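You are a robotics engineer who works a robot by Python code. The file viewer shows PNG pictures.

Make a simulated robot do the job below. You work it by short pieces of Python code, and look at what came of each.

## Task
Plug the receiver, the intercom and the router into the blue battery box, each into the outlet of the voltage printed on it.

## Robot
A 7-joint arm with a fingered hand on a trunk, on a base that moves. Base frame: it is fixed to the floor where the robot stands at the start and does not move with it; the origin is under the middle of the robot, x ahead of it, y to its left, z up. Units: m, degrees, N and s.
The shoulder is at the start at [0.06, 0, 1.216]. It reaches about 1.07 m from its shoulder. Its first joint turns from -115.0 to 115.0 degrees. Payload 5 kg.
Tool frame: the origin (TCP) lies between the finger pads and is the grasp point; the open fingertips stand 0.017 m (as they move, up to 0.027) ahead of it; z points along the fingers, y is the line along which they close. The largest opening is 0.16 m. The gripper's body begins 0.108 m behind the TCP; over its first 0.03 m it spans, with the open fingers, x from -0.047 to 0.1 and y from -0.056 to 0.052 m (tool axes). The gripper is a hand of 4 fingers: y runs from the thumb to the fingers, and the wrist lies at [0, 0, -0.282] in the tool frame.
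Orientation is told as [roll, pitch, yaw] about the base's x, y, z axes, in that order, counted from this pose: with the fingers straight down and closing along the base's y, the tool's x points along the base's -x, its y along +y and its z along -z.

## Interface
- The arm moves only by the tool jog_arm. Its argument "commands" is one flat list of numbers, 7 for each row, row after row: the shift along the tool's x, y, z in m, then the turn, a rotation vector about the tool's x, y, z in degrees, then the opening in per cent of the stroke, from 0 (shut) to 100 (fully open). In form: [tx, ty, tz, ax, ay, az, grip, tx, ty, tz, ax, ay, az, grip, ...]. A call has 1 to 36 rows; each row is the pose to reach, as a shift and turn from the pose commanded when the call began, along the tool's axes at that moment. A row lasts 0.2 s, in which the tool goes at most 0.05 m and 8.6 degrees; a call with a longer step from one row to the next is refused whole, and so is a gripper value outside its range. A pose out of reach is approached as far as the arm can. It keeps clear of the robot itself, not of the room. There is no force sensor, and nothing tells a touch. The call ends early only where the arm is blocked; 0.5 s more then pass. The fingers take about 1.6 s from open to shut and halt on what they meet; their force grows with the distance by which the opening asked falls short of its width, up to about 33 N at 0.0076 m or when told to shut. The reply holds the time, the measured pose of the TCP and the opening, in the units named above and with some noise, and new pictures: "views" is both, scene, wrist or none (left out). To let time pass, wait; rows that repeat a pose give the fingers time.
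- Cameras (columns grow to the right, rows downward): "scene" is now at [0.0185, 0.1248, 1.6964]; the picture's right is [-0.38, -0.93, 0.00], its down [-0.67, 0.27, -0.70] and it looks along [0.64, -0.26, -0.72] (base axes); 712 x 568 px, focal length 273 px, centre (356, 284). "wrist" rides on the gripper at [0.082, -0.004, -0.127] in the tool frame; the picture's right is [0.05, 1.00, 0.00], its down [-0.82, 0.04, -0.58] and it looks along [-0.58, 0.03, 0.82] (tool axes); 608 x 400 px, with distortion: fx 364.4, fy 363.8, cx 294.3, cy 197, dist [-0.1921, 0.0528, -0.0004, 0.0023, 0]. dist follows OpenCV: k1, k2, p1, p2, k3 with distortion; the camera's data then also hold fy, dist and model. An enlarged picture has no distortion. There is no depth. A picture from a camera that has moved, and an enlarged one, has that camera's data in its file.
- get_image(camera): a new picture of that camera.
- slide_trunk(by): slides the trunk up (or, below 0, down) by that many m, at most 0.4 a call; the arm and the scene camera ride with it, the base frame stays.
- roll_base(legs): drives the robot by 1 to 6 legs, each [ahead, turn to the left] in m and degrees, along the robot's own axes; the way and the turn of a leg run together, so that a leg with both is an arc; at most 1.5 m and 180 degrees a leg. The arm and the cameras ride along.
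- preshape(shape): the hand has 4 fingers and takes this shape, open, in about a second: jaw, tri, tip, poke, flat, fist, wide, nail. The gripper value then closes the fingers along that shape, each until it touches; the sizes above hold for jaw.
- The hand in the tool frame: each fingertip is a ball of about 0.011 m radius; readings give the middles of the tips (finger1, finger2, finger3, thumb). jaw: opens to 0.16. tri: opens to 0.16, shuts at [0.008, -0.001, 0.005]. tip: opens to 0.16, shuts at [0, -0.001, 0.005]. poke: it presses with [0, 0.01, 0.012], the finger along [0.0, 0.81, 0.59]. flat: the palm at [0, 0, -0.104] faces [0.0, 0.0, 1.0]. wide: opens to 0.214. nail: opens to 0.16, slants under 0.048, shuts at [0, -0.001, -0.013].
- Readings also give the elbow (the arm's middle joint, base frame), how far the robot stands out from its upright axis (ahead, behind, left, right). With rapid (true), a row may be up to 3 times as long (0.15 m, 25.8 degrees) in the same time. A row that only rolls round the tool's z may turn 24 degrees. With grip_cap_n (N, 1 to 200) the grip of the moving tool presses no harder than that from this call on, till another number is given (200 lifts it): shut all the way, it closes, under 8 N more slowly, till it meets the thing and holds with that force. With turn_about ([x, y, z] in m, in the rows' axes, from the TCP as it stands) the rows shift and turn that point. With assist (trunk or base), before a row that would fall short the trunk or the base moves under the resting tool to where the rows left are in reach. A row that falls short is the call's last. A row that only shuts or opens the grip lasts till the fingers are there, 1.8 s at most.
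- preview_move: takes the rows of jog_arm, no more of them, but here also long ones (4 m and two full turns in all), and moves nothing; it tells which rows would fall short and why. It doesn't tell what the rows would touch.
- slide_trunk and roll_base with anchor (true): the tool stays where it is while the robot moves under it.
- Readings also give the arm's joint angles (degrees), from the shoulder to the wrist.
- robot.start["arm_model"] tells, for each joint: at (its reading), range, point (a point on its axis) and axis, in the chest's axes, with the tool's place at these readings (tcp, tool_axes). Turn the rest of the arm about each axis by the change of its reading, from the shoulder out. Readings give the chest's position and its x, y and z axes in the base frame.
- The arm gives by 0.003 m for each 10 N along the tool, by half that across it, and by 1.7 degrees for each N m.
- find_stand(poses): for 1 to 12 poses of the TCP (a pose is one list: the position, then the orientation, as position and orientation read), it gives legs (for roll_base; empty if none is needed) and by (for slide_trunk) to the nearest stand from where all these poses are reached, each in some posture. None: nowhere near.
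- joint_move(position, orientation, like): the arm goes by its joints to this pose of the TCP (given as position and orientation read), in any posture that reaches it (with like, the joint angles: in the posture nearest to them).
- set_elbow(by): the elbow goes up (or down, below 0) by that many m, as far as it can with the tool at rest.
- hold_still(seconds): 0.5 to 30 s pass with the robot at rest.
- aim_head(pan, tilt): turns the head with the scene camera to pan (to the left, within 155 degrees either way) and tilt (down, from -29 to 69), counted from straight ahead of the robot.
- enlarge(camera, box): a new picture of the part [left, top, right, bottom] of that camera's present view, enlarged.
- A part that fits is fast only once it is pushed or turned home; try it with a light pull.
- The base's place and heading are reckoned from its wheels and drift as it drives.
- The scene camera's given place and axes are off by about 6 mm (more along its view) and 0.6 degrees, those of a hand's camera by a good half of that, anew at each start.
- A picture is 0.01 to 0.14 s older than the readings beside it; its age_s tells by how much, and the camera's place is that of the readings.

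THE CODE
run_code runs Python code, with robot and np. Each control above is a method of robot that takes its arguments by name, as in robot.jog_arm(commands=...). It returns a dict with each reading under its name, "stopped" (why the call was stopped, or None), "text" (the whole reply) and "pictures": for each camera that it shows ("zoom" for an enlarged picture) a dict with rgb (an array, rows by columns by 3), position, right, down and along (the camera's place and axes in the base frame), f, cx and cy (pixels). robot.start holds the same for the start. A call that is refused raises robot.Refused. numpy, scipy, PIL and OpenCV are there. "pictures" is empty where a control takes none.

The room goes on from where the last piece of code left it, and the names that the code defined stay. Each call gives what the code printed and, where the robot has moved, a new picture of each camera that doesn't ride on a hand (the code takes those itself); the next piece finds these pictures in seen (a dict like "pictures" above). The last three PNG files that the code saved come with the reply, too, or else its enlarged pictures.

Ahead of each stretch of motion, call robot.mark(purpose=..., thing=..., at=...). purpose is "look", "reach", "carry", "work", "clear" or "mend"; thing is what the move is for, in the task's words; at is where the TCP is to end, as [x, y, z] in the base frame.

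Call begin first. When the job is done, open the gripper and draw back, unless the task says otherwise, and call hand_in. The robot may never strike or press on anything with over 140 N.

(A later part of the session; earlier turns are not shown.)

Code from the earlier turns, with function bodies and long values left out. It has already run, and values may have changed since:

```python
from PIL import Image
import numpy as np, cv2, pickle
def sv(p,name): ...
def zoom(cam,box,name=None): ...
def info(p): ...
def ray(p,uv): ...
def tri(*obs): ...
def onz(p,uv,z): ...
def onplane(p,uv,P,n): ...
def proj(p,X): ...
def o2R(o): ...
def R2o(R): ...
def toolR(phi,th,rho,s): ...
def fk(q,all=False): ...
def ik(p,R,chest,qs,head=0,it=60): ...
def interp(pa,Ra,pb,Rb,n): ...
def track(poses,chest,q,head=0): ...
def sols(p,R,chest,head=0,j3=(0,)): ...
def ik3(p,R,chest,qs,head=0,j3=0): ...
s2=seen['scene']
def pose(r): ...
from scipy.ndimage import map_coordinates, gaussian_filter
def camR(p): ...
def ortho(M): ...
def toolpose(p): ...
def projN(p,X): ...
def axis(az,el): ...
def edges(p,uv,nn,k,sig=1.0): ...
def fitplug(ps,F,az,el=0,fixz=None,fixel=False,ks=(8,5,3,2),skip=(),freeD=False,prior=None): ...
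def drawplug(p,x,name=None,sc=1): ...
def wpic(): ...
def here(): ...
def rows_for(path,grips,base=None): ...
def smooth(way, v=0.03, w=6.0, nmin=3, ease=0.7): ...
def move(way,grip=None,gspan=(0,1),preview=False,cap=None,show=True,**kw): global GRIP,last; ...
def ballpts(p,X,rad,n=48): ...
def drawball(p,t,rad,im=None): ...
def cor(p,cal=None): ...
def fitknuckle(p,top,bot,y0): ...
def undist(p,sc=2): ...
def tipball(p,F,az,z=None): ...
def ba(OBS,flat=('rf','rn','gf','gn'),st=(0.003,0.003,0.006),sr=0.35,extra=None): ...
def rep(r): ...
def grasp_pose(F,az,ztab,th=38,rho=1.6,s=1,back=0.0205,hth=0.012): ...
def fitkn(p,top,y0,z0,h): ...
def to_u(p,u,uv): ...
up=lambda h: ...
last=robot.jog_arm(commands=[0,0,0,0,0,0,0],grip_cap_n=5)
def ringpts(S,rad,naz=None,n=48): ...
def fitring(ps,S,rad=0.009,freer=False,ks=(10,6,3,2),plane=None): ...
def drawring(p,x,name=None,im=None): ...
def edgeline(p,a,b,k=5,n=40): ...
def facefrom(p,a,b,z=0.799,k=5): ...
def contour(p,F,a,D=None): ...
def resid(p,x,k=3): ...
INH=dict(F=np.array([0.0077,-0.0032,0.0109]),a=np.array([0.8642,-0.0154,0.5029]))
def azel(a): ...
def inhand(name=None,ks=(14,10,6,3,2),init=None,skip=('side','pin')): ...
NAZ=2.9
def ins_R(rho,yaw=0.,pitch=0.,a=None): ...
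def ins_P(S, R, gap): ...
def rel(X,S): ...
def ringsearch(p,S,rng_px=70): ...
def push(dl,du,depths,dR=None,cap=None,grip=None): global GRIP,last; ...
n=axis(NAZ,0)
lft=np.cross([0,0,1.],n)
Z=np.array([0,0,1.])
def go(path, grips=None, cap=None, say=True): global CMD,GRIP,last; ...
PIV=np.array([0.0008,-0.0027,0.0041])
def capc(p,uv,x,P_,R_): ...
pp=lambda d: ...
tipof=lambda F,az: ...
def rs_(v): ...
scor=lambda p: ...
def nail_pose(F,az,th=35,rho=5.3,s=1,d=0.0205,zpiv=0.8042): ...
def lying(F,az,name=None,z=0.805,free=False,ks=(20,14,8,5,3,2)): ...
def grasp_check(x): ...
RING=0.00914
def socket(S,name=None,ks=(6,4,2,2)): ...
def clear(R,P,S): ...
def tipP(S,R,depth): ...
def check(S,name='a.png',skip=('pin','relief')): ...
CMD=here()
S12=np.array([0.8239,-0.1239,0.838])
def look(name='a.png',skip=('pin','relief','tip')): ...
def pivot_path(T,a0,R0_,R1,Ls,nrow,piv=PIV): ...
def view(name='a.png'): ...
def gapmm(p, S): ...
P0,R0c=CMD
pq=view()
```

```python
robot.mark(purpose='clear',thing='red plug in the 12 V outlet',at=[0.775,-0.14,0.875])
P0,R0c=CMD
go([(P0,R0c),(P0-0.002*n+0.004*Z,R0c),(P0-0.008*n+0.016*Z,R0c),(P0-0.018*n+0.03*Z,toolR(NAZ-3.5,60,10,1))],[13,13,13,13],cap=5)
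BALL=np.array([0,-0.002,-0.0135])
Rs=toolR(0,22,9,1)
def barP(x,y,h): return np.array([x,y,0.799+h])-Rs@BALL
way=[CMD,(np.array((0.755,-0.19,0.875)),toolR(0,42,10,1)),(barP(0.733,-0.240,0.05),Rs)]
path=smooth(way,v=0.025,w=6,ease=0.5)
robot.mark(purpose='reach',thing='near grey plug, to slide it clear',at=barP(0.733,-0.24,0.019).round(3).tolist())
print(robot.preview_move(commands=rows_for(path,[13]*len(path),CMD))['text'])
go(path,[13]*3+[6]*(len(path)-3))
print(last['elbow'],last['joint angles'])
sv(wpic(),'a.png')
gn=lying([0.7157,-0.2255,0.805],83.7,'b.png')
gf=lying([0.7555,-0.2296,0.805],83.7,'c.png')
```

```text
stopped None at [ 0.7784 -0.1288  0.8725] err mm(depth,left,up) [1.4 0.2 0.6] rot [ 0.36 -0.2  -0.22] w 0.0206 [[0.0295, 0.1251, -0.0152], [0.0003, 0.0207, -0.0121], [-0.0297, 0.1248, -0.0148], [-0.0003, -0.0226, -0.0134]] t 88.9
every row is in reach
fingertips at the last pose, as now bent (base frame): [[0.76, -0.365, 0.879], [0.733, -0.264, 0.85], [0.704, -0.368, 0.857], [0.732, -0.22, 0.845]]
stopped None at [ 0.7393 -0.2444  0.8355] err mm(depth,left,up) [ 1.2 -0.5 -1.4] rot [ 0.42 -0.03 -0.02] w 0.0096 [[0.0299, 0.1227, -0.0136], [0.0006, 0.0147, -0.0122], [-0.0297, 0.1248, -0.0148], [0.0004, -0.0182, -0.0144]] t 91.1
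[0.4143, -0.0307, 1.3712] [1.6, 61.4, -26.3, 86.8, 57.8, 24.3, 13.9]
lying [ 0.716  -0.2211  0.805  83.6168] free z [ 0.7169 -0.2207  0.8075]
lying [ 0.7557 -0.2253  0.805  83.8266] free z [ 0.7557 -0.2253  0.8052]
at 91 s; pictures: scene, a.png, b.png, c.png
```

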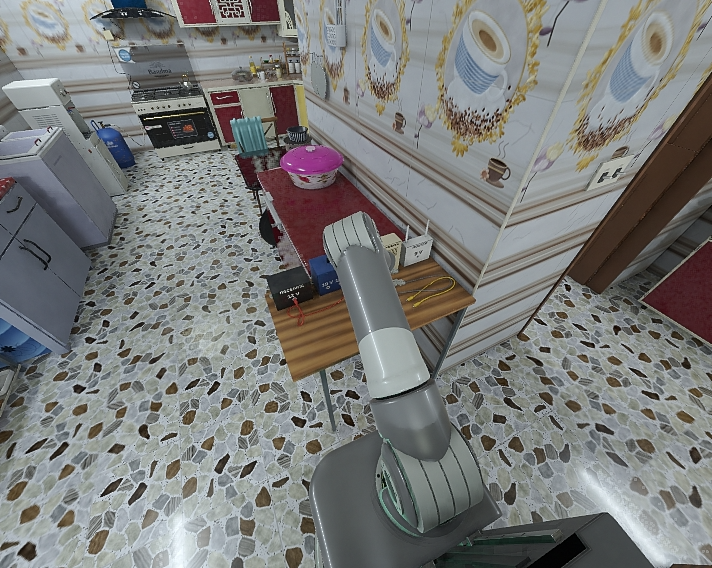

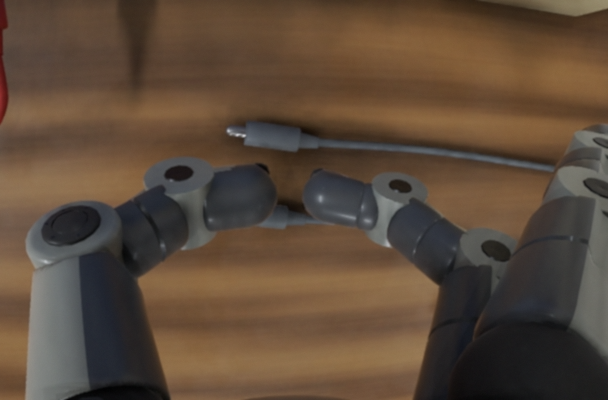

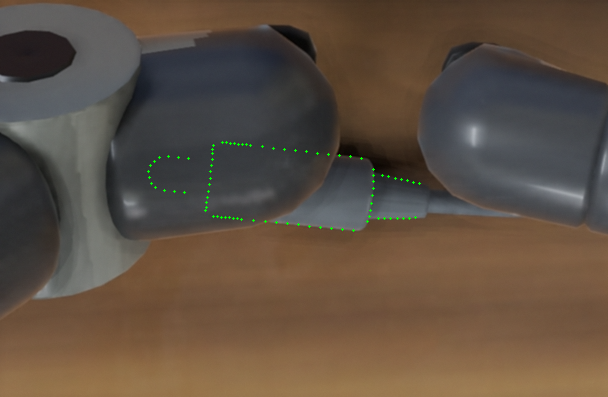

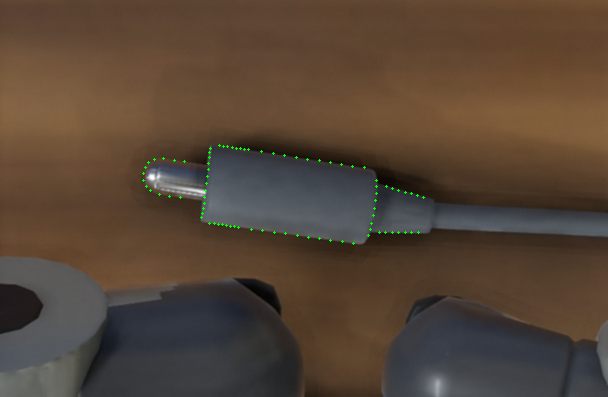

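```python
CMD=here()
robot.mark(purpose='work',thing='grey plugs, slid clear of the box and each other',at=barP(0.70,-0.26,0.05).round(3).tolist())
h=0.0198
pts=[(0.7325,-0.248,0.036),(0.7325,-0.249,0.026),(0.7325,-0.249,h),(0.727,-0.249,h),(0.715,-0.250,h),(0.698,-0.251,h),(0.68,-0.253,h),(0.662,-0.255,h),(0.646,-0.257,h),(0.636,-0.258,h),(0.633,-0.258,h),
     (0.640,-0.258,0.030),(0.660,-0.257,0.042),(0.692,-0.256,0.046),(0.728,-0.255,0.046),(0.758,-0.254,0.044),(0.773,-0.253,0.038),(0.775,-0.253,0.028),(0.775,-0.253,h),
     (0.769,-0.253,h),(0.757,-0.253,h),(0.741,-0.254,h),(0.724,-0.256,h),(0.710,-0.257,h),(0.701,-0.258,h),(0.699,-0.258,h),(0.704,-0.258,0.032),(0.708,-0.258,0.055),(0.70,-0.258,0.085),(0.69,-0.258,0.11)]
path=[(barP(*p),Rs) for p in pts]
print(robot.preview_move(commands=rows_for(path,[6]*len(path),CMD))['text'])
go(path)
print(last['elbow'],last['joint angles'])
sv(wpic(),'a.png')
s33=zoom('scene',[330,235,480,345],'b.png')
```

```text
every row is in reach
fingertips at the last pose, as now bent (base frame): [[0.716, -0.38, 0.94], [0.689, -0.275, 0.91], [0.66, -0.385, 0.92], [0.688, -0.242, 0.907]]
stopped None at [ 0.6956 -0.2616  0.8996] err mm(depth,left,up) [0.6 0.3 2.7] rot [-0.14  0.12 -0.05] w 0.0096 [[0.0299, 0.1227, -0.0136], [0.0006, 0.0147, -0.0122], [-0.0297, 0.1248, -0.0148], [0.0004, -0.0182, -0.0144]] t 97.7
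[0.379, -0.0331, 1.4368] [2.6, 50.6, -26.8, 96.9, 54.3, 24.3, 11.3]
at 98 s; pictures: scene, a.png, b.png
```

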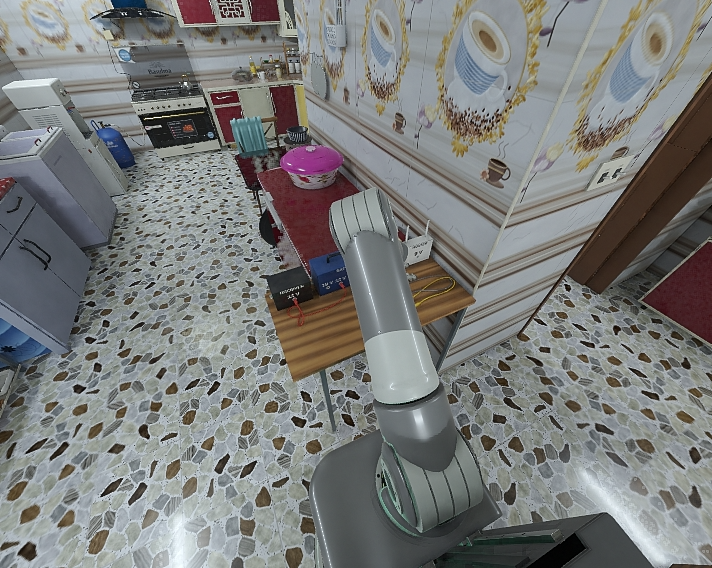

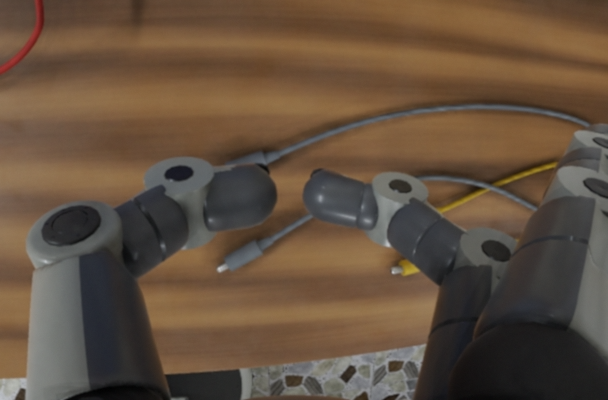

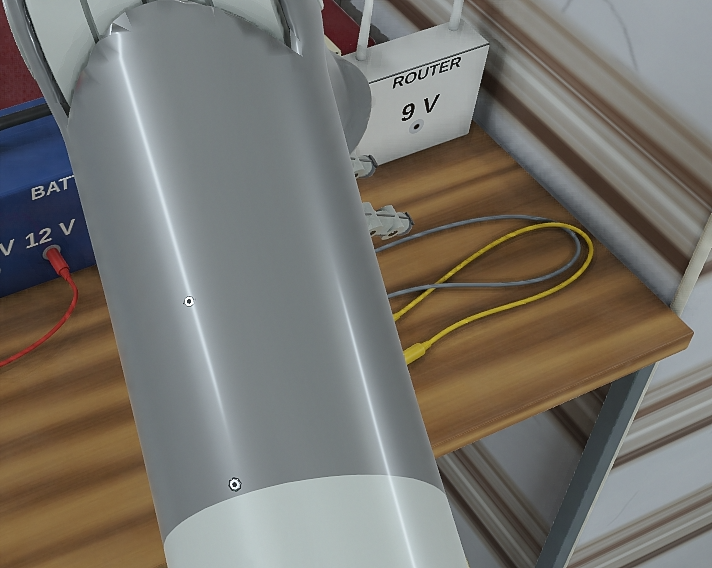

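```python
w33=cor(wpic())
def from2(p,uf,ur):
    F=onz(p,uf,0.805);B=onz(p,ur,0.805);return F,azel(F-B)[0]
F,az=from2(w33,(229,265),(260,248));gn=lying(F,az,'a.png')
B=onz(w33,(264,158),0.805);B2=onz(w33,(278,154),0.805);az=azel(B-B2)[0];F=B+0.026*axis(az,0);print(F,az)
gf=np.r_[F,az,0]
PO=[('GF',*nail_pose(gf[:3],gf[3])),('mid',np.array([0.72,-0.42,0.87]),toolR(50,38,8,1)),('rout42',np.array([0.812,-0.532,0.838]),toolR(-1,42,10,1)),('rout64',np.array([0.815,-0.532,0.841]),toolR(-1,64,10,1)),
    ('GN',*nail_pose(gn[:3],gn[3])),('mid',np.array([0.69,-0.22,0.87]),toolR(55,38,8,1)),('9V42',np.array([0.79,-0.184,0.838]),toolR(-1,42,10,1)),('9V64',np.array([0.793,-0.184,0.841]),toolR(-1,64,10,1)),
    ('YF',*nail_pose([0.645,-0.355,0.805],113)),('mid',np.array([0.70,-0.37,0.87]),toolR(55,38,8,1)),('int42',np.array([0.80,-0.377,0.838]),toolR(-1,42,10,1)),('int64',np.array([0.805,-0.377,0.841]),toolR(-1,64,10,1))]
for ch,hd in [((0.13,-0.12,1.2166),-43),((0.13,-0.12,1.0),-43)]:
  for j3 in (-25,-45):
    print(ch,j3);q=np.array([0,60,0,80,60,60,-80.])
    for nm,p,R in PO:
        if nm in('GF','GN','YF'):q=np.array([-20,60,0,80,70,70,-80.])
        q,e=ik3(p,R,np.array(ch),q,head=hd,j3=j3);print('  ',nm,q.round(0),round(e,3))
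```

```text
lying [  0.6153  -0.2351   0.805  120.9708] free z [ 0.6136 -0.2351  0.8013]
[ 0.6836 -0.2338  0.805 ] 107.38731677045283
(0.13, -0.12, 1.2166) -25
   GF [ -35.   67.  -25.   85.   33.   83. -105.] 0.0
   mid [-20.  57. -25.  99.  63.  69. -84.] 0.0
   rout42 [-26.  63. -25.  95. 116.  41. -64.] 0.0
   rout64 [-22.  72. -25.  96. 125.  75. -92.] 0.0
   GN [ -37.   65.  -25.   91.   27.   81. -116.] 0.0
   mid [-41.  49. -25. 121.  84.  62. -95.] 0.0
   9V42 [-69.  56. -25. 119. 170.  36. -83.] 0.0
   9V64 [-70.  68. -25. 122. 168.  78. -96.] 0.0
   YF [ -23.   71.  -25.   74.   20.   91. -114.] 0.0
   mid [-24.  54. -25. 105.  64.  69. -90.] 0.0
   int42 [-43.  58. -25. 112. 140.  41. -78.] 0.0
   int64 [ -41.   69.  -25.  113.  141.   82. -100.] 0.0
(0.13, -0.12, 1.2166) -45
   GF [ -48.   76.  -45.   85.   44.  100. -118.] 0.0
   mid [-34.  65. -45.  99.  70.  88. -91.] 0.0
   rout42 [-40.  72. -45.  95. 115.  56. -53.] 0.0
   rout64 [-38.  82. -45.  96. 131.  87. -79.] 0.0
   GN [ -50.   74.  -45.   91.   37.   99. -131.] 0.0
   mid [-58.  59. -45. 121.  84.  82. -97.] 0.0
   9V42 [-87.  67. -45. 119. 151.  41. -49.] 0.0
   9V64 [-93.  84. -45. 122. 172.  72. -65.] 0.0
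   YF [ -34.   79.  -45.   74.   32.  106. -128.] 0.0
   mid [-39.  63. -45. 105.  70.  88. -97.] 0.0
   int42 [-60.  68. -45. 112. 131.  53. -57.] 0.0
   int64 [-60.  82. -45. 113. 146.  88. -79.] 0.0
(0.13, -0.12, 1.0) -25
   GF [-36.  43. -25.  91.  15.  96. -98.] 0.0
   mid [-20.  33. -25. 100.  40.  75. -64.] 0.0
   rout42 [-26.  37. -25. 100.  80.  33. -30.] 0.0
   rout64 [-22.  42. -25. 108. 112.  60. -78.] 0.0
   GN [ -37.   40.  -25.   97.    7.   97. -110.] 0.0
   mid [-40.  18. -25. 123.  51.  57. -58.] 0.0
   9V42 [ -67.   23.  -25.  125. -168.    9. -105.] 0.0
   9V64 [ -67.   30.  -25.  136.  168.   54. -103.] 0.0
   YF [ -24.   49.  -25.   81.    3.  107. -113.] 0.0
   mid [-24.  28. -25. 107.  39.  74. -67.] 0.0
   int42 [-42.  28. -25. 117. 107.  20. -43.] 0.0
   int64 [-39.  34. -25. 126. 133.  58. -91.] 0.0
(0.13, -0.12, 1.0) -45
   GF [ -48.   50.  -45.   91.   22.  108. -111.] 0.0
   mid [-34.  38. -45. 100.  46.  86. -72.] 0.0
   rout42 [-40.  44. -45. 100.  85.  46. -33.] 0.0
   rout64 [-37.  50. -45. 108. 112.  72. -71.] 0.0
   GN [ -50.   46.  -45.   97.   13.  107. -123.] 0.0
   mid [-58.  22. -45. 123.  54.  65. -64.] 0.0
   9V42 [-85.  28. -45. 125. 137.  11. -46.] 0.0
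   9V64 [-85.  37. -45. 136. 161.  54. -86.] 0.0
   YF [ -35.   55.  -45.   81.   10.  118. -127.] 0.0
   mid [-39.  34. -45. 107.  45.  84. -75.] 0.0
   int42 [-59.  33. -45. 117. 101.  31. -36.] 0.0
   int64 [-56.  42. -45. 126. 129.  66. -80.] 0.0
at 98 s; pictures: a.png
```

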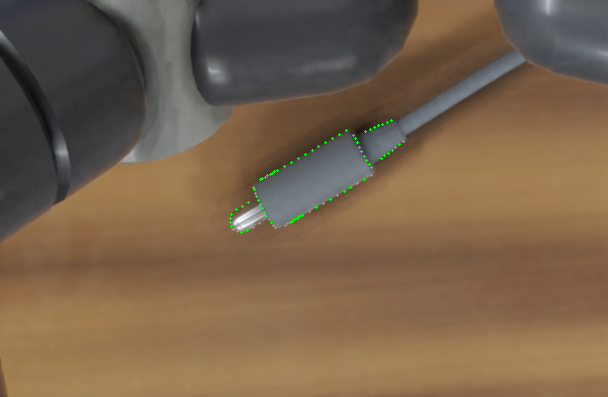

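```python
PO=PO[:8]+[('YF',*nail_pose([0.645,-0.355,0.805],113)),('mid',np.array([0.70,-0.37,0.87]),toolR(55,38,8,1)),('int42',np.array([0.80,-0.377,0.838]),toolR(-1,42,10,1)),('int64',np.array([0.805,-0.377,0.841]),toolR(-1,64,10,1))]
def table(ch,hd,j3,seed):
    print(ch,j3,end=': ');o=[]
    for nm,p,R in PO:
        if nm in('GF','GN','YF'):q=np.array(seed,float)
        q,e=ik3(p,R,np.array(ch),q,head=hd,j3=j3)
        if nm!='mid':o.append(f"{nm}({q[3]:.0f}|{q[4]:.0f},{q[5]:.0f},{q[6]:.0f}){'!' if e>1e-3 else ''}")
    print(' '.join(o))
for j3 in (-25,-45):
    for z in (1.2166,1.08): table((0.12,-0.06,z),-27,j3,[-20,60,0,80,70,70,-80.])
print()
for j3 in (-30,0,25):
    for ch in ((0.14,-0.2,1.2166),(0.14,-0.28,1.28)): table(ch,-55,j3,[-20,60,0,80,-120,-80,120.])
```

```text
(0.12, -0.06, 1.2166) -25: GF(76|27,89,-107) rout42(85|104,42,-55) rout64(86|118,72,-86) GN(83|20,87,-119) 9V42(119|158,40,-82) 9V64(121|156,82,-99) YF(61|13,100,-116) int42(106|129,42,-73) int64(107|132,80,-98)
(0.12, -0.06, 1.08) -25: GF(82|16,96,-105) rout42(90|86,39,-39) rout64(95|110,67,-78) GN(89|9,95,-116) 9V42(124|155,24,-80) 9V64(132|153,69,-100) YF(68|3,109,-118) int42(111|112,31,-57) int64(117|126,69,-92)
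(0.12, -0.06, 1.2166) -45: GF(76|38,104,-120) rout42(85|108,56,-49) rout64(86|126,84,-76) GN(83|32,102,-133) 9V42(119|144,47,-54) 9V64(121|162,81,-71) YF(61|26,112,-129) int42(106|124,55,-58) int64(107|138,89,-81)
(0.12, -0.06, 1.08) -45: GF(82|25,109,-118) rout42(90|92,54,-40) rout64(95|114,80,-72) GN(89|17,107,-131) 9V42(124|134,31,-53) 9V64(132|150,72,-82) YF(68|13,120,-131) int42(111|108,44,-48) int64(117|126,80,-81)

(0.14, -0.2, 1.2166) -30: GF(92|-89,-82,121) rout42(105|-29,-43,135) rout64(106|1,-81,133) GN(98|-96,-81,110) 9V42(117|15,-29,119) 9V64(121|40,-67,130) YF(86|-98,-87,116) int42(116|-9,-41,127) int64(119|20,-82,133)
(0.14, -0.28, 1.28) -30: GF(91|-79,-78,120) rout42(106|-13,-46,131) rout64(106|17,-84,135) GN(96|-85,-78,109) 9V42(108|26,-24,118) 9V64(110|52,-57,126) YF(89|-90,-82,112) int42(113|4,-41,129) int64(113|34,-78,137)
(0.14, -0.2, 1.2166) 0: GF(92|-123,-61,128) rout42(105|-20,-29,96) rout64(106|-12,-67,102) GN(98|-130,-62,120) 9V42(117|42,-39,77) 9V64(121|42,-80,103) YF(86|-132,-71,125) int42(116|10,-37,84) int64(119|13,-78,101)
(0.14, -0.28, 1.28) 0: GF(91|-116,-54,124) rout42(106|-1,-37,88) rout64(106|2,-75,100) GN(96|-123,-54,116) 9V42(108|53,-41,76) 9V64(110|53,-79,103) YF(89|-128,-61,120) int42(113|23,-43,85) int64(113|26,-84,103)
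(0.14, -0.2, 1.2166) 25: GF(92|-156,-53,146) rout42(105|7,-24,48) rout64(106|-18,-53,74) GN(98|-161,-55,139) 9V42(117|53,-52,57) 9V64(121|39,-89,82) YF(86|-161,-65,142) int42(116|28,-40,51) int64(119|8,-72,73)
(0.14, -0.28, 1.28) 25: GF(91|-156,-43,144) rout42(106|17,-36,48) rout64(106|-7,-64,70) GN(96|-163,-45,139) 9V42(108|59,-58,59) 9V64(110|47,-93,83) YF(89|-164,-53,141) int42(113|35,-51,55) int64(113|17,-82,74)
at 98 s; pictures: none, as the robot has not moved
```

```python
robot.mark(purpose='reach',thing='grey cable plug for the router',at=PO[0][1].round(3).tolist())
last=robot.roll_base(legs=[[0.135,-48]],anchor=True);print(last['text'])
r=robot.aim_head(pan=22,tilt=53)
print(here()[0],R2o(here()[1]))
w34=wpic();sv(w34,'a.png')
```

```text
t: 105.3
position: [0.6933, -0.2618, 0.9005]
orientation: [10.1, 21.8, -176.7]
grip_width: 0.0096
shape: nail
fingertips: [[0.0299, 0.1227, -0.0136], [0.0006, 0.0147, -0.0122], [-0.0297, 0.1248, -0.0148], [0.0004, -0.0182, -0.0144]]
joint angles: [-33.1, 35.9, -0.9, 121.5, 62.7, -2.8, 11.3]
elbow: [0.4076, -0.1644, 1.5057]
trunk travel left (down, up): [-0.825, 0.165]
robot x, y, heading: [0.1151, -0.0513, -48.1]
stands out: [0.659, 0.302, 0.35, 0.345]
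chest position: [0.1186, -0.0524, 1.2162]
chest axes: [[0.6668, -0.7453, 0.0], [0.7453, 0.6668, -0.0003], [0.0002, 0.0002, 1.0]]
head pan, tilt: [-22.1, 45.9]
[ 0.693  -0.2615  0.9003] [  10.156    21.7345 -176.6874]
at 107 s; pictures: scene, a.png
```

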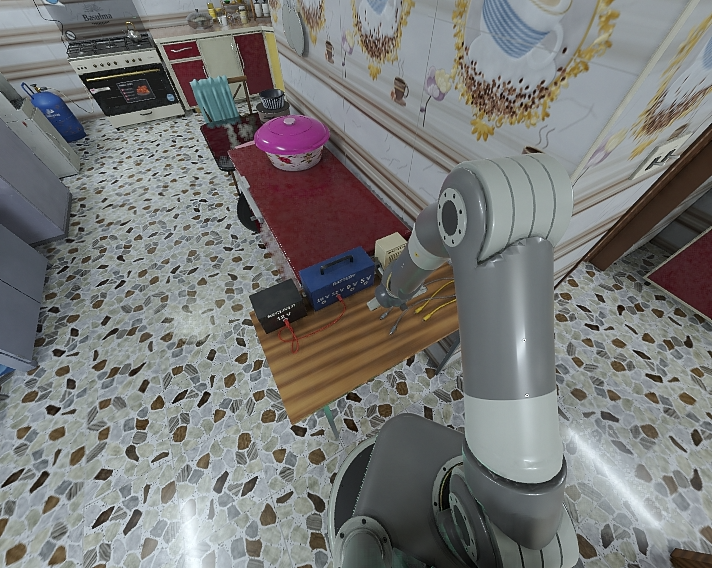

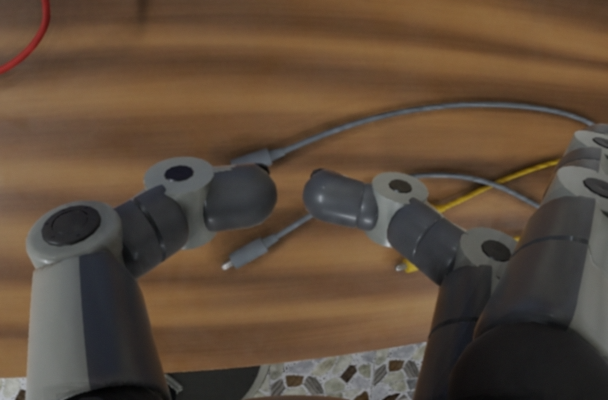

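```python
gn2=lying(gn[:3],gn[3]);OFF=gn2[:3]-gn[:3];print(OFF);gn=gn2
gf[:3]+=OFF
Pq,Rq=nail_pose(gf[:3],gf[3]);print(Pq,[(Pq+Rq@np.array(t)).round(3) for t in ([0.03,0.125,-0.015],[-0.03,0.125,-0.015],[0,-0.049,-0.021])])
CMD=here()
way=[CMD,(np.array((0.688,-0.262,0.885)),toolR(55,29,7,1)),(Pq+[0,0,0.04],Rq),(Pq+[0,0,0.014],Rq)]
path=smooth(way,v=0.025,w=7,ease=0.4)
gs=[6]*3+[14]*(len(path)-3)
print(len(path),robot.preview_move(commands=rows_for(path,gs,CMD))['text'])
go(path,gs)
print(last['elbow'],last['joint angles'])
sv(wpic(),'a.png')
gf=lying(gf[:3],gf[3],'b.png')
```

```text
lying [  0.6149  -0.2385   0.805  120.6631] free z [ 0.6136 -0.2385  0.802 ]
[-0.0004 -0.0034  0.    ]
[ 0.6926 -0.2589  0.8073] [array([ 0.804, -0.207,  0.848]), array([ 0.822, -0.253,  0.814]), array([ 0.648, -0.285,  0.82 ])]
19 every row is in reach
fingertips at the last pose, as now bent (base frame): [[0.801, -0.208, 0.86], [0.707, -0.262, 0.832], [0.821, -0.254, 0.828], [0.676, -0.273, 0.831]]
stopped None at [ 0.6913 -0.2584  0.8233] err mm(depth,left,up) [-1.3  0.6  2. ] rot [ 0.08 -0.22  0.4 ] w 0.0222 [[0.0299, 0.1227, -0.0136], [-0.0001, 0.0214, -0.0119], [-0.0302, 0.1212, -0.0122], [0.0007, -0.0239, -0.013]] t 111.1
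[0.4271, -0.3635, 1.3114] [-0.5, 70.8, 28.8, 74.8, -21.7, 73.2, -70.3]
lying [  0.6813  -0.2384   0.805  109.3828] free z [ 0.6812 -0.2385  0.8056]
at 111 s; pictures: scene, a.png, b.png
```

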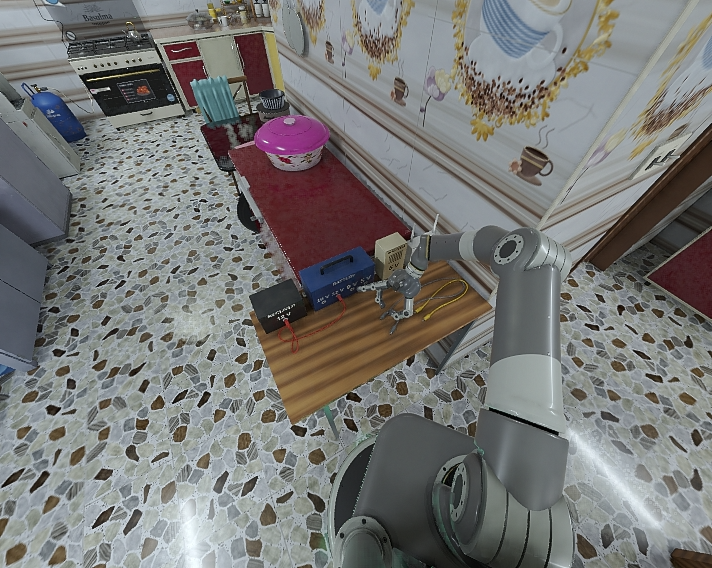

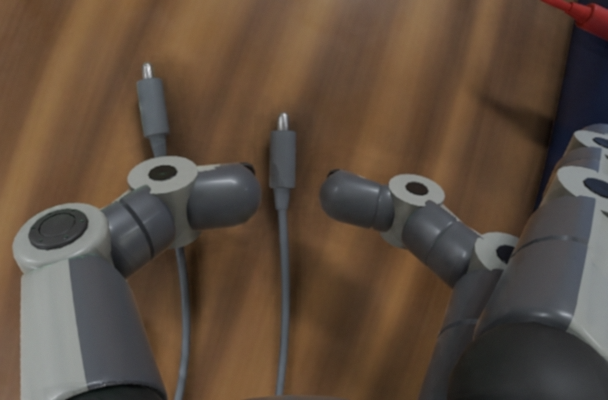

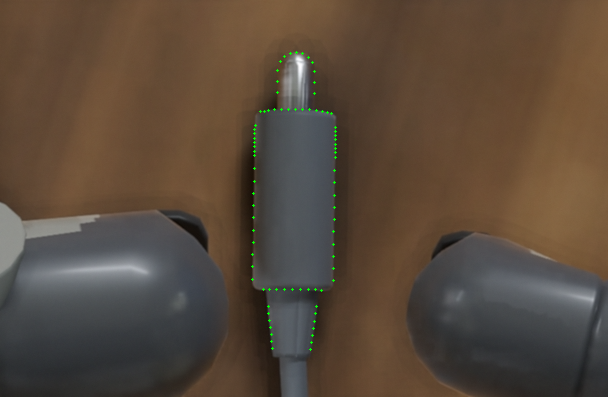

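```python
w35=cor(wpic());a=axis(gf[3],0);l=np.cross(Z,a)
loc=lambda X:np.round([(X-gf[:3])@a*1e3,(X-gf[:3])@l*1e3,(X[2]-0.799)*1e3],1)
print('GN strand',[loc(onz(w35,uv,z)) for uv,z in (((156,137),0.805),((160,157),0.805),((181,250),0.801),((186,320),0.801))])
E=[onz(w35,uv,0.7995) for uv in ((573,25),(556,110),(538,203))];print('face',E)
Pq,Rq=nail_pose(gf[:3],gf[3])
T3=Pq+Rq@np.array([-0.03,0.125,-0.015]);print('outer',T3,'clear',(E[1]-T3)@n-0.011)
for th,rho in ((35,5.3),(30,4.3)):
    Pq,Rq=nail_pose(gf[:3],gf[3],th=th,rho=rho)
    K=Pq+Rq@np.array([-0.0125,-0.048,-0.0205]);dn=-Z-(-Z@Rq[:,0])*Rq[:,0];dn/=np.linalg.norm(dn)
    print(th,'knuckle low',loc(K+0.0126*dn),'outer',loc(Pq+Rq@np.array([-0.03,0.125,-0.015])))
zoom('scene',[340,262,440,342],'a.png');
```

```text
GN strand [array([-3.5, 58.7,  6. ]), array([-12.7,  56.5,   6. ]), array([-55.9,  47. ,   2. ]), array([-90.1,  45.2,   2. ])]
face [array([ 0.8242, -0.1029,  0.7995]), array([ 0.8262, -0.1618,  0.7995]), array([ 0.8312, -0.219 ,  0.7995])]
outer [ 0.8202 -0.2496  0.814 ] clear -0.0005110863497417711
35 knuckle low [-38.3  46.7   3.1] outer [ -56.7 -127.3   15. ]
30 knuckle low [-38.   46.5   5.5] outer [ -56.7 -127.3   15.9]
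at 111 s; pictures: a.png
```

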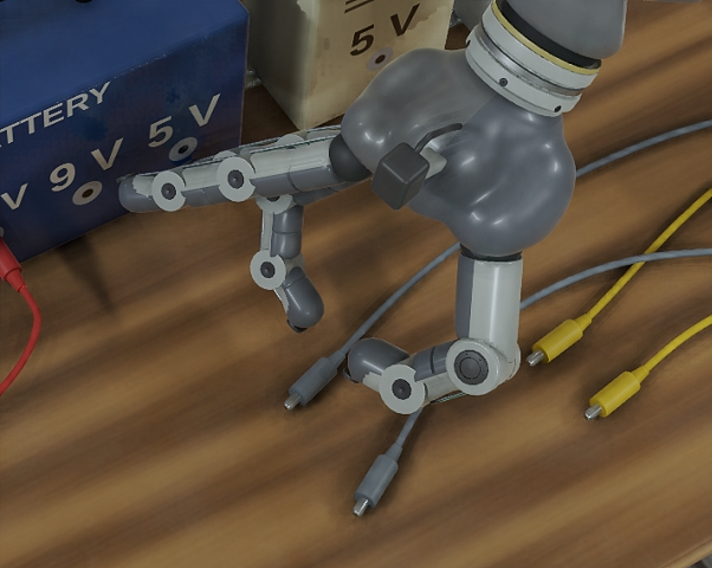

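```python
CMD=here()
Pq,Rq=nail_pose(gf[:3],gf[3],th=31,rho=4.5,d=0.0205);Pq=Pq+0.002*l
go(smooth([CMD,(Pq+[0,0,0.005],Rq),(Pq-[0,0,0.0003],Rq)],v=0.004))
gf=grasp_check(gf)
```

```text
stopped None at [ 0.688  -0.2632  0.8065] err mm(depth,left,up) [-1.6 -2.9 -0.7] rot [ 0.08 -0.25 -0.24] w 0.0224 [[0.0299, 0.1227, -0.0136], [-0.0001, 0.0214, -0.0119], [-0.0293, 0.1252, -0.0148], [0.0007, -0.0239, -0.013]] t 112.4
lying [  0.6816  -0.2402   0.805  109.37  ] free z [ 0.6815 -0.2402  0.8054]
d mm 21.1 left 4.0 pivot z 0.8032
at 112 s; pictures: scene, b.png
```

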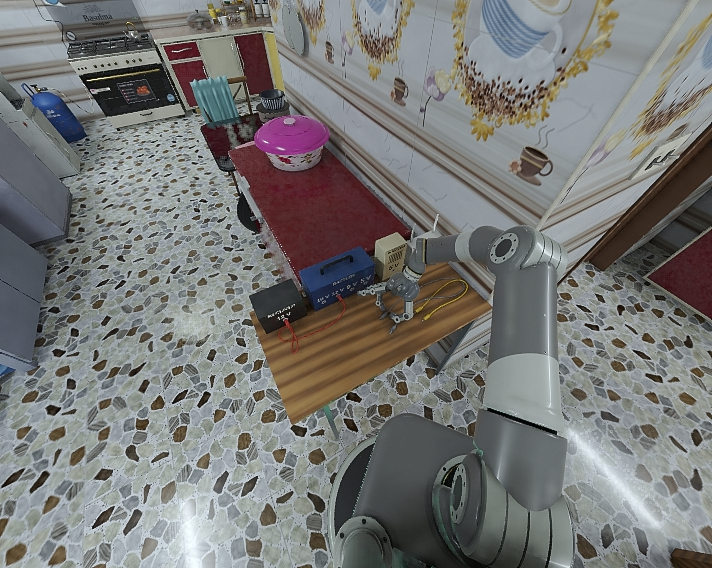

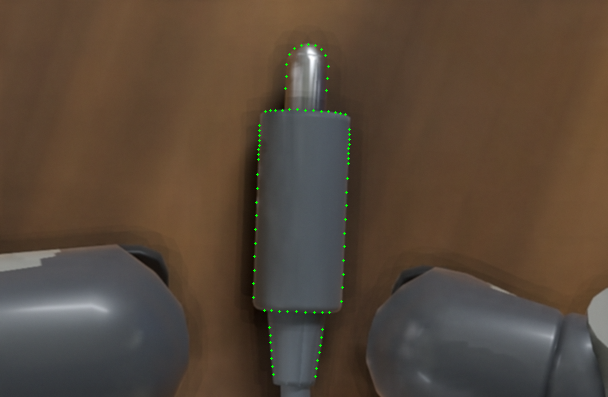

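```python
go([(CMD[0]-0.0015*l,CMD[1])]*2,[14,0],cap=5)
zoom('wrist',[215,95,375,225],'a.png')
robot.mark(purpose='carry',thing='grey cable plug for the router',at=[0.815,-0.535,0.84])
go([(CMD[0]+h*Z+s*l,CMD[1]) for h,s in ((0.004,0),(0.011,0.001),(0.019,0.003),(0.027,0.005),(0.034,0.007))])
a_t=np.array([0.857,0,0.515]);INH.update(F=PIV+0.0212*a_t,a=a_t)
xp,ps=inhand('c.png',ks=(20,14,10,6,3,2),skip=('pin','relief'))
```

```text
stopped None at [ 0.6942 -0.2625  0.8087] err mm(depth,left,up) [ 3.2 -2.9  1.5] rot [-0.04 -0.85 -0.39] w 0.0006 [[0.0302, 0.1112, -0.0046], [-0.0002, 0.0109, -0.0109], [-0.0301, 0.1167, -0.0085], [-0.0002, -0.0159, -0.0132]] t 114.3
stopped None at [ 0.6856 -0.263   0.8404] err mm(depth,left,up) [ 1.3 -1.  -0.8] rot [-0.11  0.2  -0.59] w 0.001 [[0.0298, 0.1084, -0.0031], [-0.0002, 0.0109, -0.0109], [-0.03, 0.1083, -0.0031], [-0.0002, -0.0159, -0.0132]] t 115.6
plug F [ 0.6758 -0.2401  0.8368] az,el [107.13   1.86] tip [ 0.673  -0.2311  0.8371] | tool [19.55 -2.19 15.78] [0.8722 0.0313 0.4881] th_eff 29.2 res 0.0
at 116 s; pictures: scene, a.png, c.png
```

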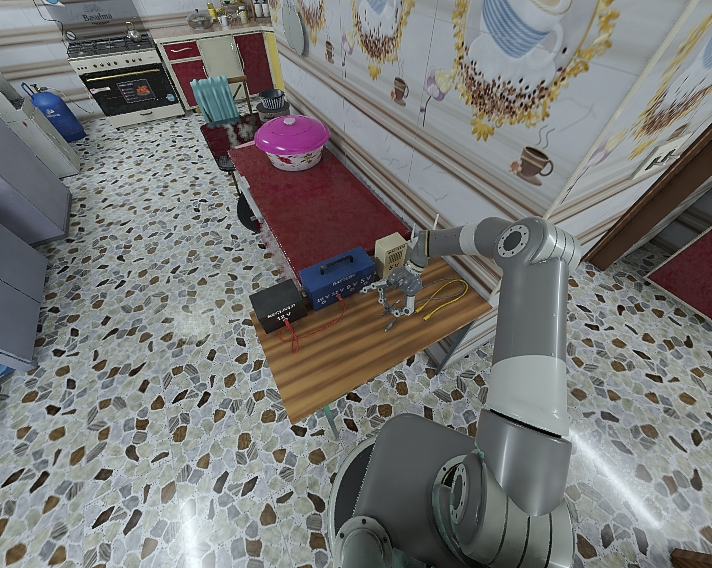

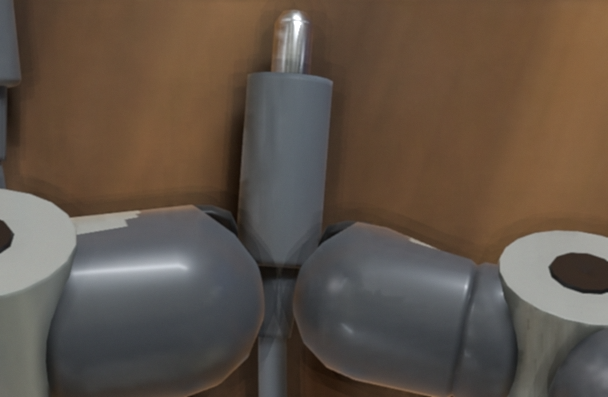

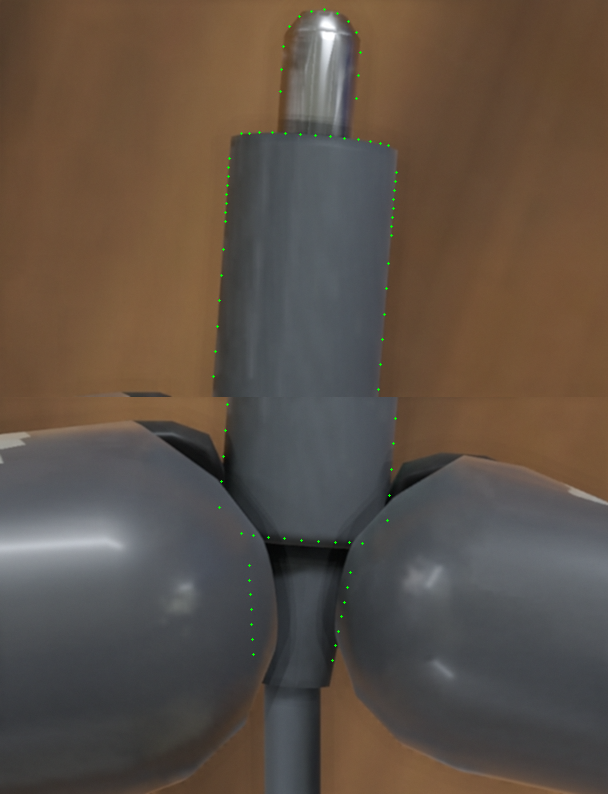

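```python
s36=seen['scene']
A=scor(s2);B=scor(s36)
ga=cv2.cvtColor(s2['rgb'],cv2.COLOR_RGB2GRAY);gb=cv2.cvtColor(s36['rgb'],cv2.COLOR_RGB2GRAY)
sift=cv2.SIFT_create(contrastThreshold=0.02)
up2=lambda g:cv2.resize(g,None,fx=2,fy=2,interpolation=cv2.INTER_CUBIC)
ka,da=sift.detectAndCompute(up2(ga),None);kb,db=sift.detectAndCompute(up2(gb),None)
M=[m for m,m2 in cv2.BFMatcher().knnMatch(da,db,k=2) if m.distance<0.7*m2.distance]
W=[]
for m in M:
    ua=(np.array(ka[m.queryIdx].pt)+.5)/2-.5;ub=(np.array(kb[m.trainIdx].pt)+.5)/2-.5
    if 380<ua[0]<560 and ua[1]<260:
        X,e=tri((A,ua),(B,ub))
        if max(e)<0.006 and X[0]<1.6:W.append(X)
W=np.array(W);print(W[np.argsort(W[:,0])].round(3))
```

```text
[[ 0.555 -0.654  1.25 ]
 [ 0.556 -0.666  1.215]
 [ 0.556 -0.666  1.215]
 ...
 [ 1.291 -0.513  1.436]
 [ 1.496 -0.653  1.113]
 [ 1.549 -0.732  0.774]]
at 116 s; pictures: none, as the robot has not moved
```

```python
for X in W[np.argsort(W[:,0])][::max(1,len(W)//40)]:print(X.round(3))
print(len(W))
```

```text
[ 0.555 -0.654  1.25 ]
[ 0.62  -0.624  1.336]
[ 0.634 -0.617  1.337]
[ 0.641 -0.655  1.183]
[ 0.648 -0.614  1.591]
[ 0.654 -0.615  1.576]
[ 0.658 -0.618  1.359]
[ 0.668 -0.617  1.501]
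[ 0.673 -0.613  1.503]
[ 0.678 -0.618  1.28 ]
[ 0.682 -0.615  1.405]
[ 0.689 -0.615  1.402]
[ 0.693 -0.612  1.416]
[ 0.698 -0.61   1.496]
[ 0.704 -0.613  1.447]
[ 0.71  -0.612  1.493]
[ 0.719 -0.608  1.458]
[ 0.727 -0.605  1.465]
[ 0.735 -0.61   1.391]
[ 0.747 -0.608  1.401]
[ 0.755 -0.613  1.395]
[ 0.769 -0.603  1.556]
[ 0.779 -0.605  1.41 ]
[ 0.787 -0.604  1.425]
[ 0.795 -0.601  1.458]
[ 0.807 -0.604  1.319]
[ 0.817 -0.594  1.42 ]
[ 0.827 -0.597  1.358]
[ 0.832 -0.595  1.429]
[ 0.843 -0.592  1.536]
[ 0.853 -0.586  1.558]
[ 0.858 -0.592  1.415]
[ 0.88  -0.556  0.97 ]
[ 0.909 -0.861  1.023]
[ 0.936 -0.581  1.484]
[ 0.97  -0.577  1.44 ]
[ 0.996 -0.579  1.373]
[ 1.049 -0.565  1.406]
[ 1.141 -0.576  1.157]
[ 1.164 -0.529  1.525]
[ 1.191 -0.528  1.495]
[ 1.245 -0.578  1.029]
[ 1.549 -0.732  0.774]
379
at 116 s; pictures: none, as the robot has not moved
```

```python
CMD=here()
way=[CMD,(np.array((0.69,-0.30,0.875)),toolR(80,33,8,1)),(np.array((0.705,-0.38,0.885)),toolR(30,38,14,1)),(np.array((0.72,-0.44,0.88)),toolR(-6,42,20,1))]
path=smooth(way,v=0.02,w=6,ease=0.5)
print(len(path),robot.preview_move(commands=rows_for(path,[0]*len(path),CMD))['text'])
go(path,cap=10)
print(last['elbow'],last['joint angles'])
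w37=wpic();sv(w37,'a.png')
s37=zoom('scene',[365,235,505,345],'b.png')
```

```text
21 every row is in reach
fingertips at the last pose, as now bent (base frame): [[0.73, -0.537, 0.936], [0.712, -0.447, 0.89], [0.685, -0.545, 0.898], [0.713, -0.421, 0.882]]
stopped None at [ 0.7196 -0.4362  0.8801] err mm(depth,left,up) [-0.2  3.8  0.1] rot [ 0.29 -0.04  0.11] w 0.001 [[0.0302, 0.0979, 0.0029], [0.0002, 0.0105, -0.0109], [-0.0298, 0.0979, 0.0035], [0.0002, -0.0169, -0.013]] t 120.3
[0.248, -0.4629, 1.3202] [33.0, 71.1, 55.5, 116.6, 42.1, -47.1, -4.2]
at 120 s; pictures: scene, a.png, b.png
```

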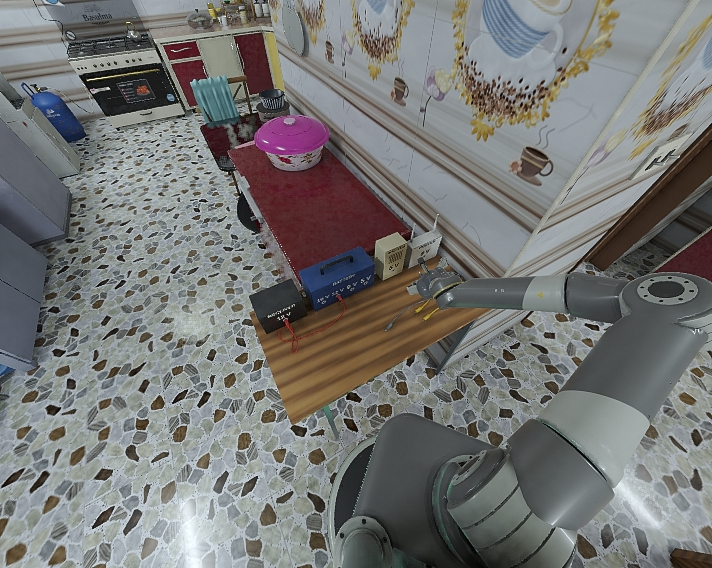

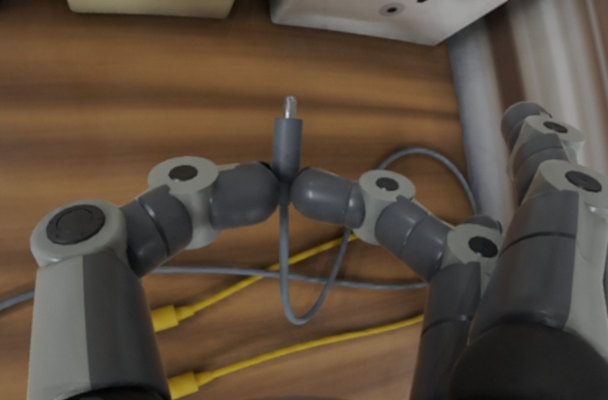

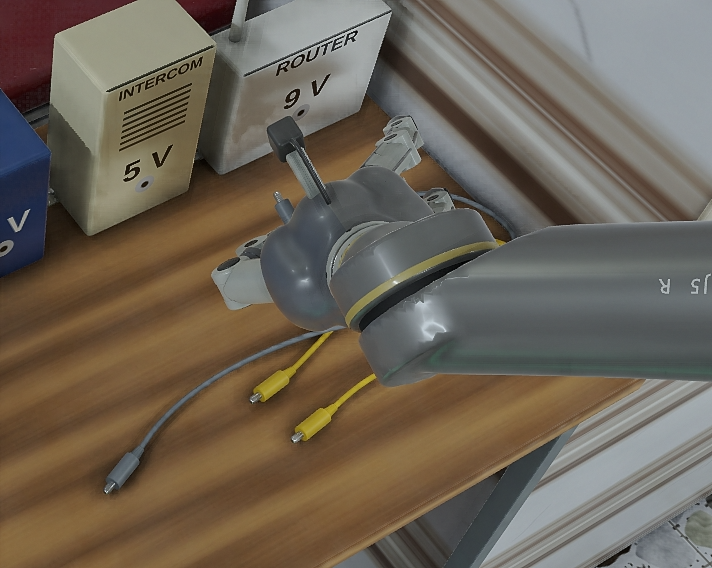

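```python
w37w=zoom('wrist',[400,0,608,140],'a.png')
s37w=zoom('scene',[425,225,495,285],'b.png')
pw=cor(w37w);pS=scor(s37w)
print('table edge',[onz(cor(w37),uv,0.799).round(4) for uv in ((447,45),(458,110),(468,180))])
# rectify both views on planes y=const and compare stripe profiles
def samp(p,Y,xs,zs,sl=0.05):
    Xg,Zg=np.meshgrid(xs,zs);X=np.c_[Xg.ravel(),Y+sl*(Xg.ravel()-0.83),Zg.ravel()];uv=projN(p,X)
    return cv2.remap(p['rgb'],uv[:,0].reshape(Xg.shape).astype(np.float32),uv[:,1].reshape(Xg.shape).astype(np.float32),cv2.INTER_LINEAR)
xs_=np.arange(0.80,0.90,0.001);zs_=np.arange(0.98,0.72,-0.001)
rows=[]
for Y in (-0.635,-0.65,-0.665,-0.68,-0.70):
    rows.append(np.hstack([samp(pw,Y,xs_,zs_),samp(pS,Y,xs_,zs_),np.zeros((len(zs_),12,3),np.uint8)]))
Image.fromarray(np.hstack(rows)).save('c.png')
```

```text
table edge [array([ 0.8531, -0.6244,  0.799 ]), array([ 0.7917, -0.6265,  0.799 ]), array([ 0.7299, -0.6291,  0.799 ])]
at 120 s; pictures: a.png, b.png, c.png
```

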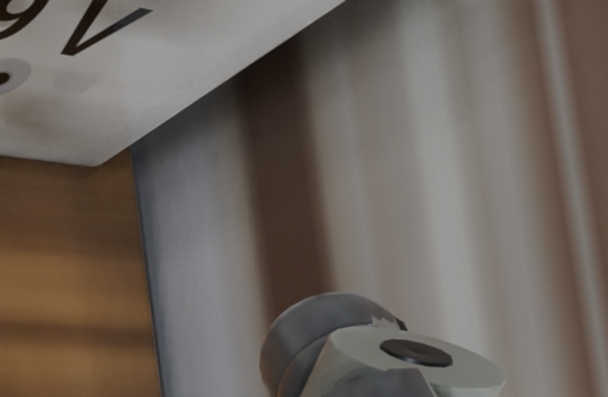

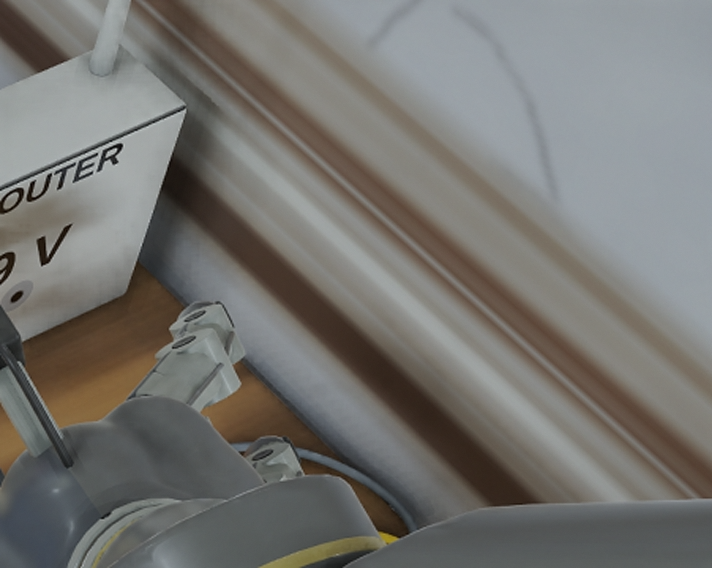

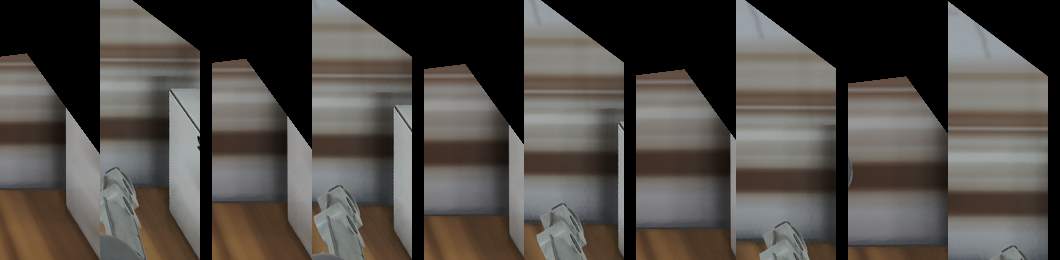

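```python
SR,pR=socket(np.array([0.848,-0.531,0.838]),'a.png')
cR=onz(pw,(100,166),0.7995);print('router corner',cR,rel(cR,SR))
# local shift of the scene picture from the router's socket and corner
d1=np.array([17,296])-projN(pS,SR)[0];d2=np.array([127,294])-projN(pS,cR)[0];print(d1,d2)
pS2=dict(pS);dm=(d1+d2)/2;pS2['cx']=pS['cx']+dm[0];pS2['cy']=pS['cy']+dm[1]
xs_=np.arange(0.825,0.85,0.001)
for nm,zs_ in (('low',np.arange(0.875,0.825,-0.0005)),('high',np.arange(0.925,0.88,-0.0005))):
    sc=[]
    Ys=np.arange(-0.62,-0.68,-0.001)
    for Y in Ys:
        zz=zs_+(Y+0.64)*0.7
        a_=samp(pw,Y,xs_,zz).astype(float).mean((1,2));b_=samp(pS2,Y,xs_,zz).astype(float).mean((1,2))
        sc.append(np.corrcoef(a_,b_)[0,1])
    Y=Ys[np.argmax(sc)];print(nm,Y,max(sc),'lateral from socket',rel(np.array([0.83,Y,0.85]),SR))
xp,ps=inhand('c.png',ks=(20,14,10,6,3,2),skip=('pin','relief'))
```

```text
socket [ 0.8439 -0.533   0.8381] res 0.01
router corner [ 0.849  -0.6086  0.7995] [ 0.0013 -0.0758 -0.0386]
[ 7.7026 -3.5881] [ 4.7821 -1.0709]
low -0.636 0.9999500903372678 lateral from socket [-0.0191 -0.1022  0.0119]
high -0.636 0.95759181493948 lateral from socket [-0.0191 -0.1022  0.0119]
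plug F [ 0.7445 -0.4347  0.8827] az,el [-0.57 17.25] tip [ 0.7535 -0.4348  0.8855] | tool [20.87 -2.88 13.6 ] [0.9134 0.0165 0.4068] th_eff 24.0 res 0.0
at 120 s; pictures: a.png, c.png
```

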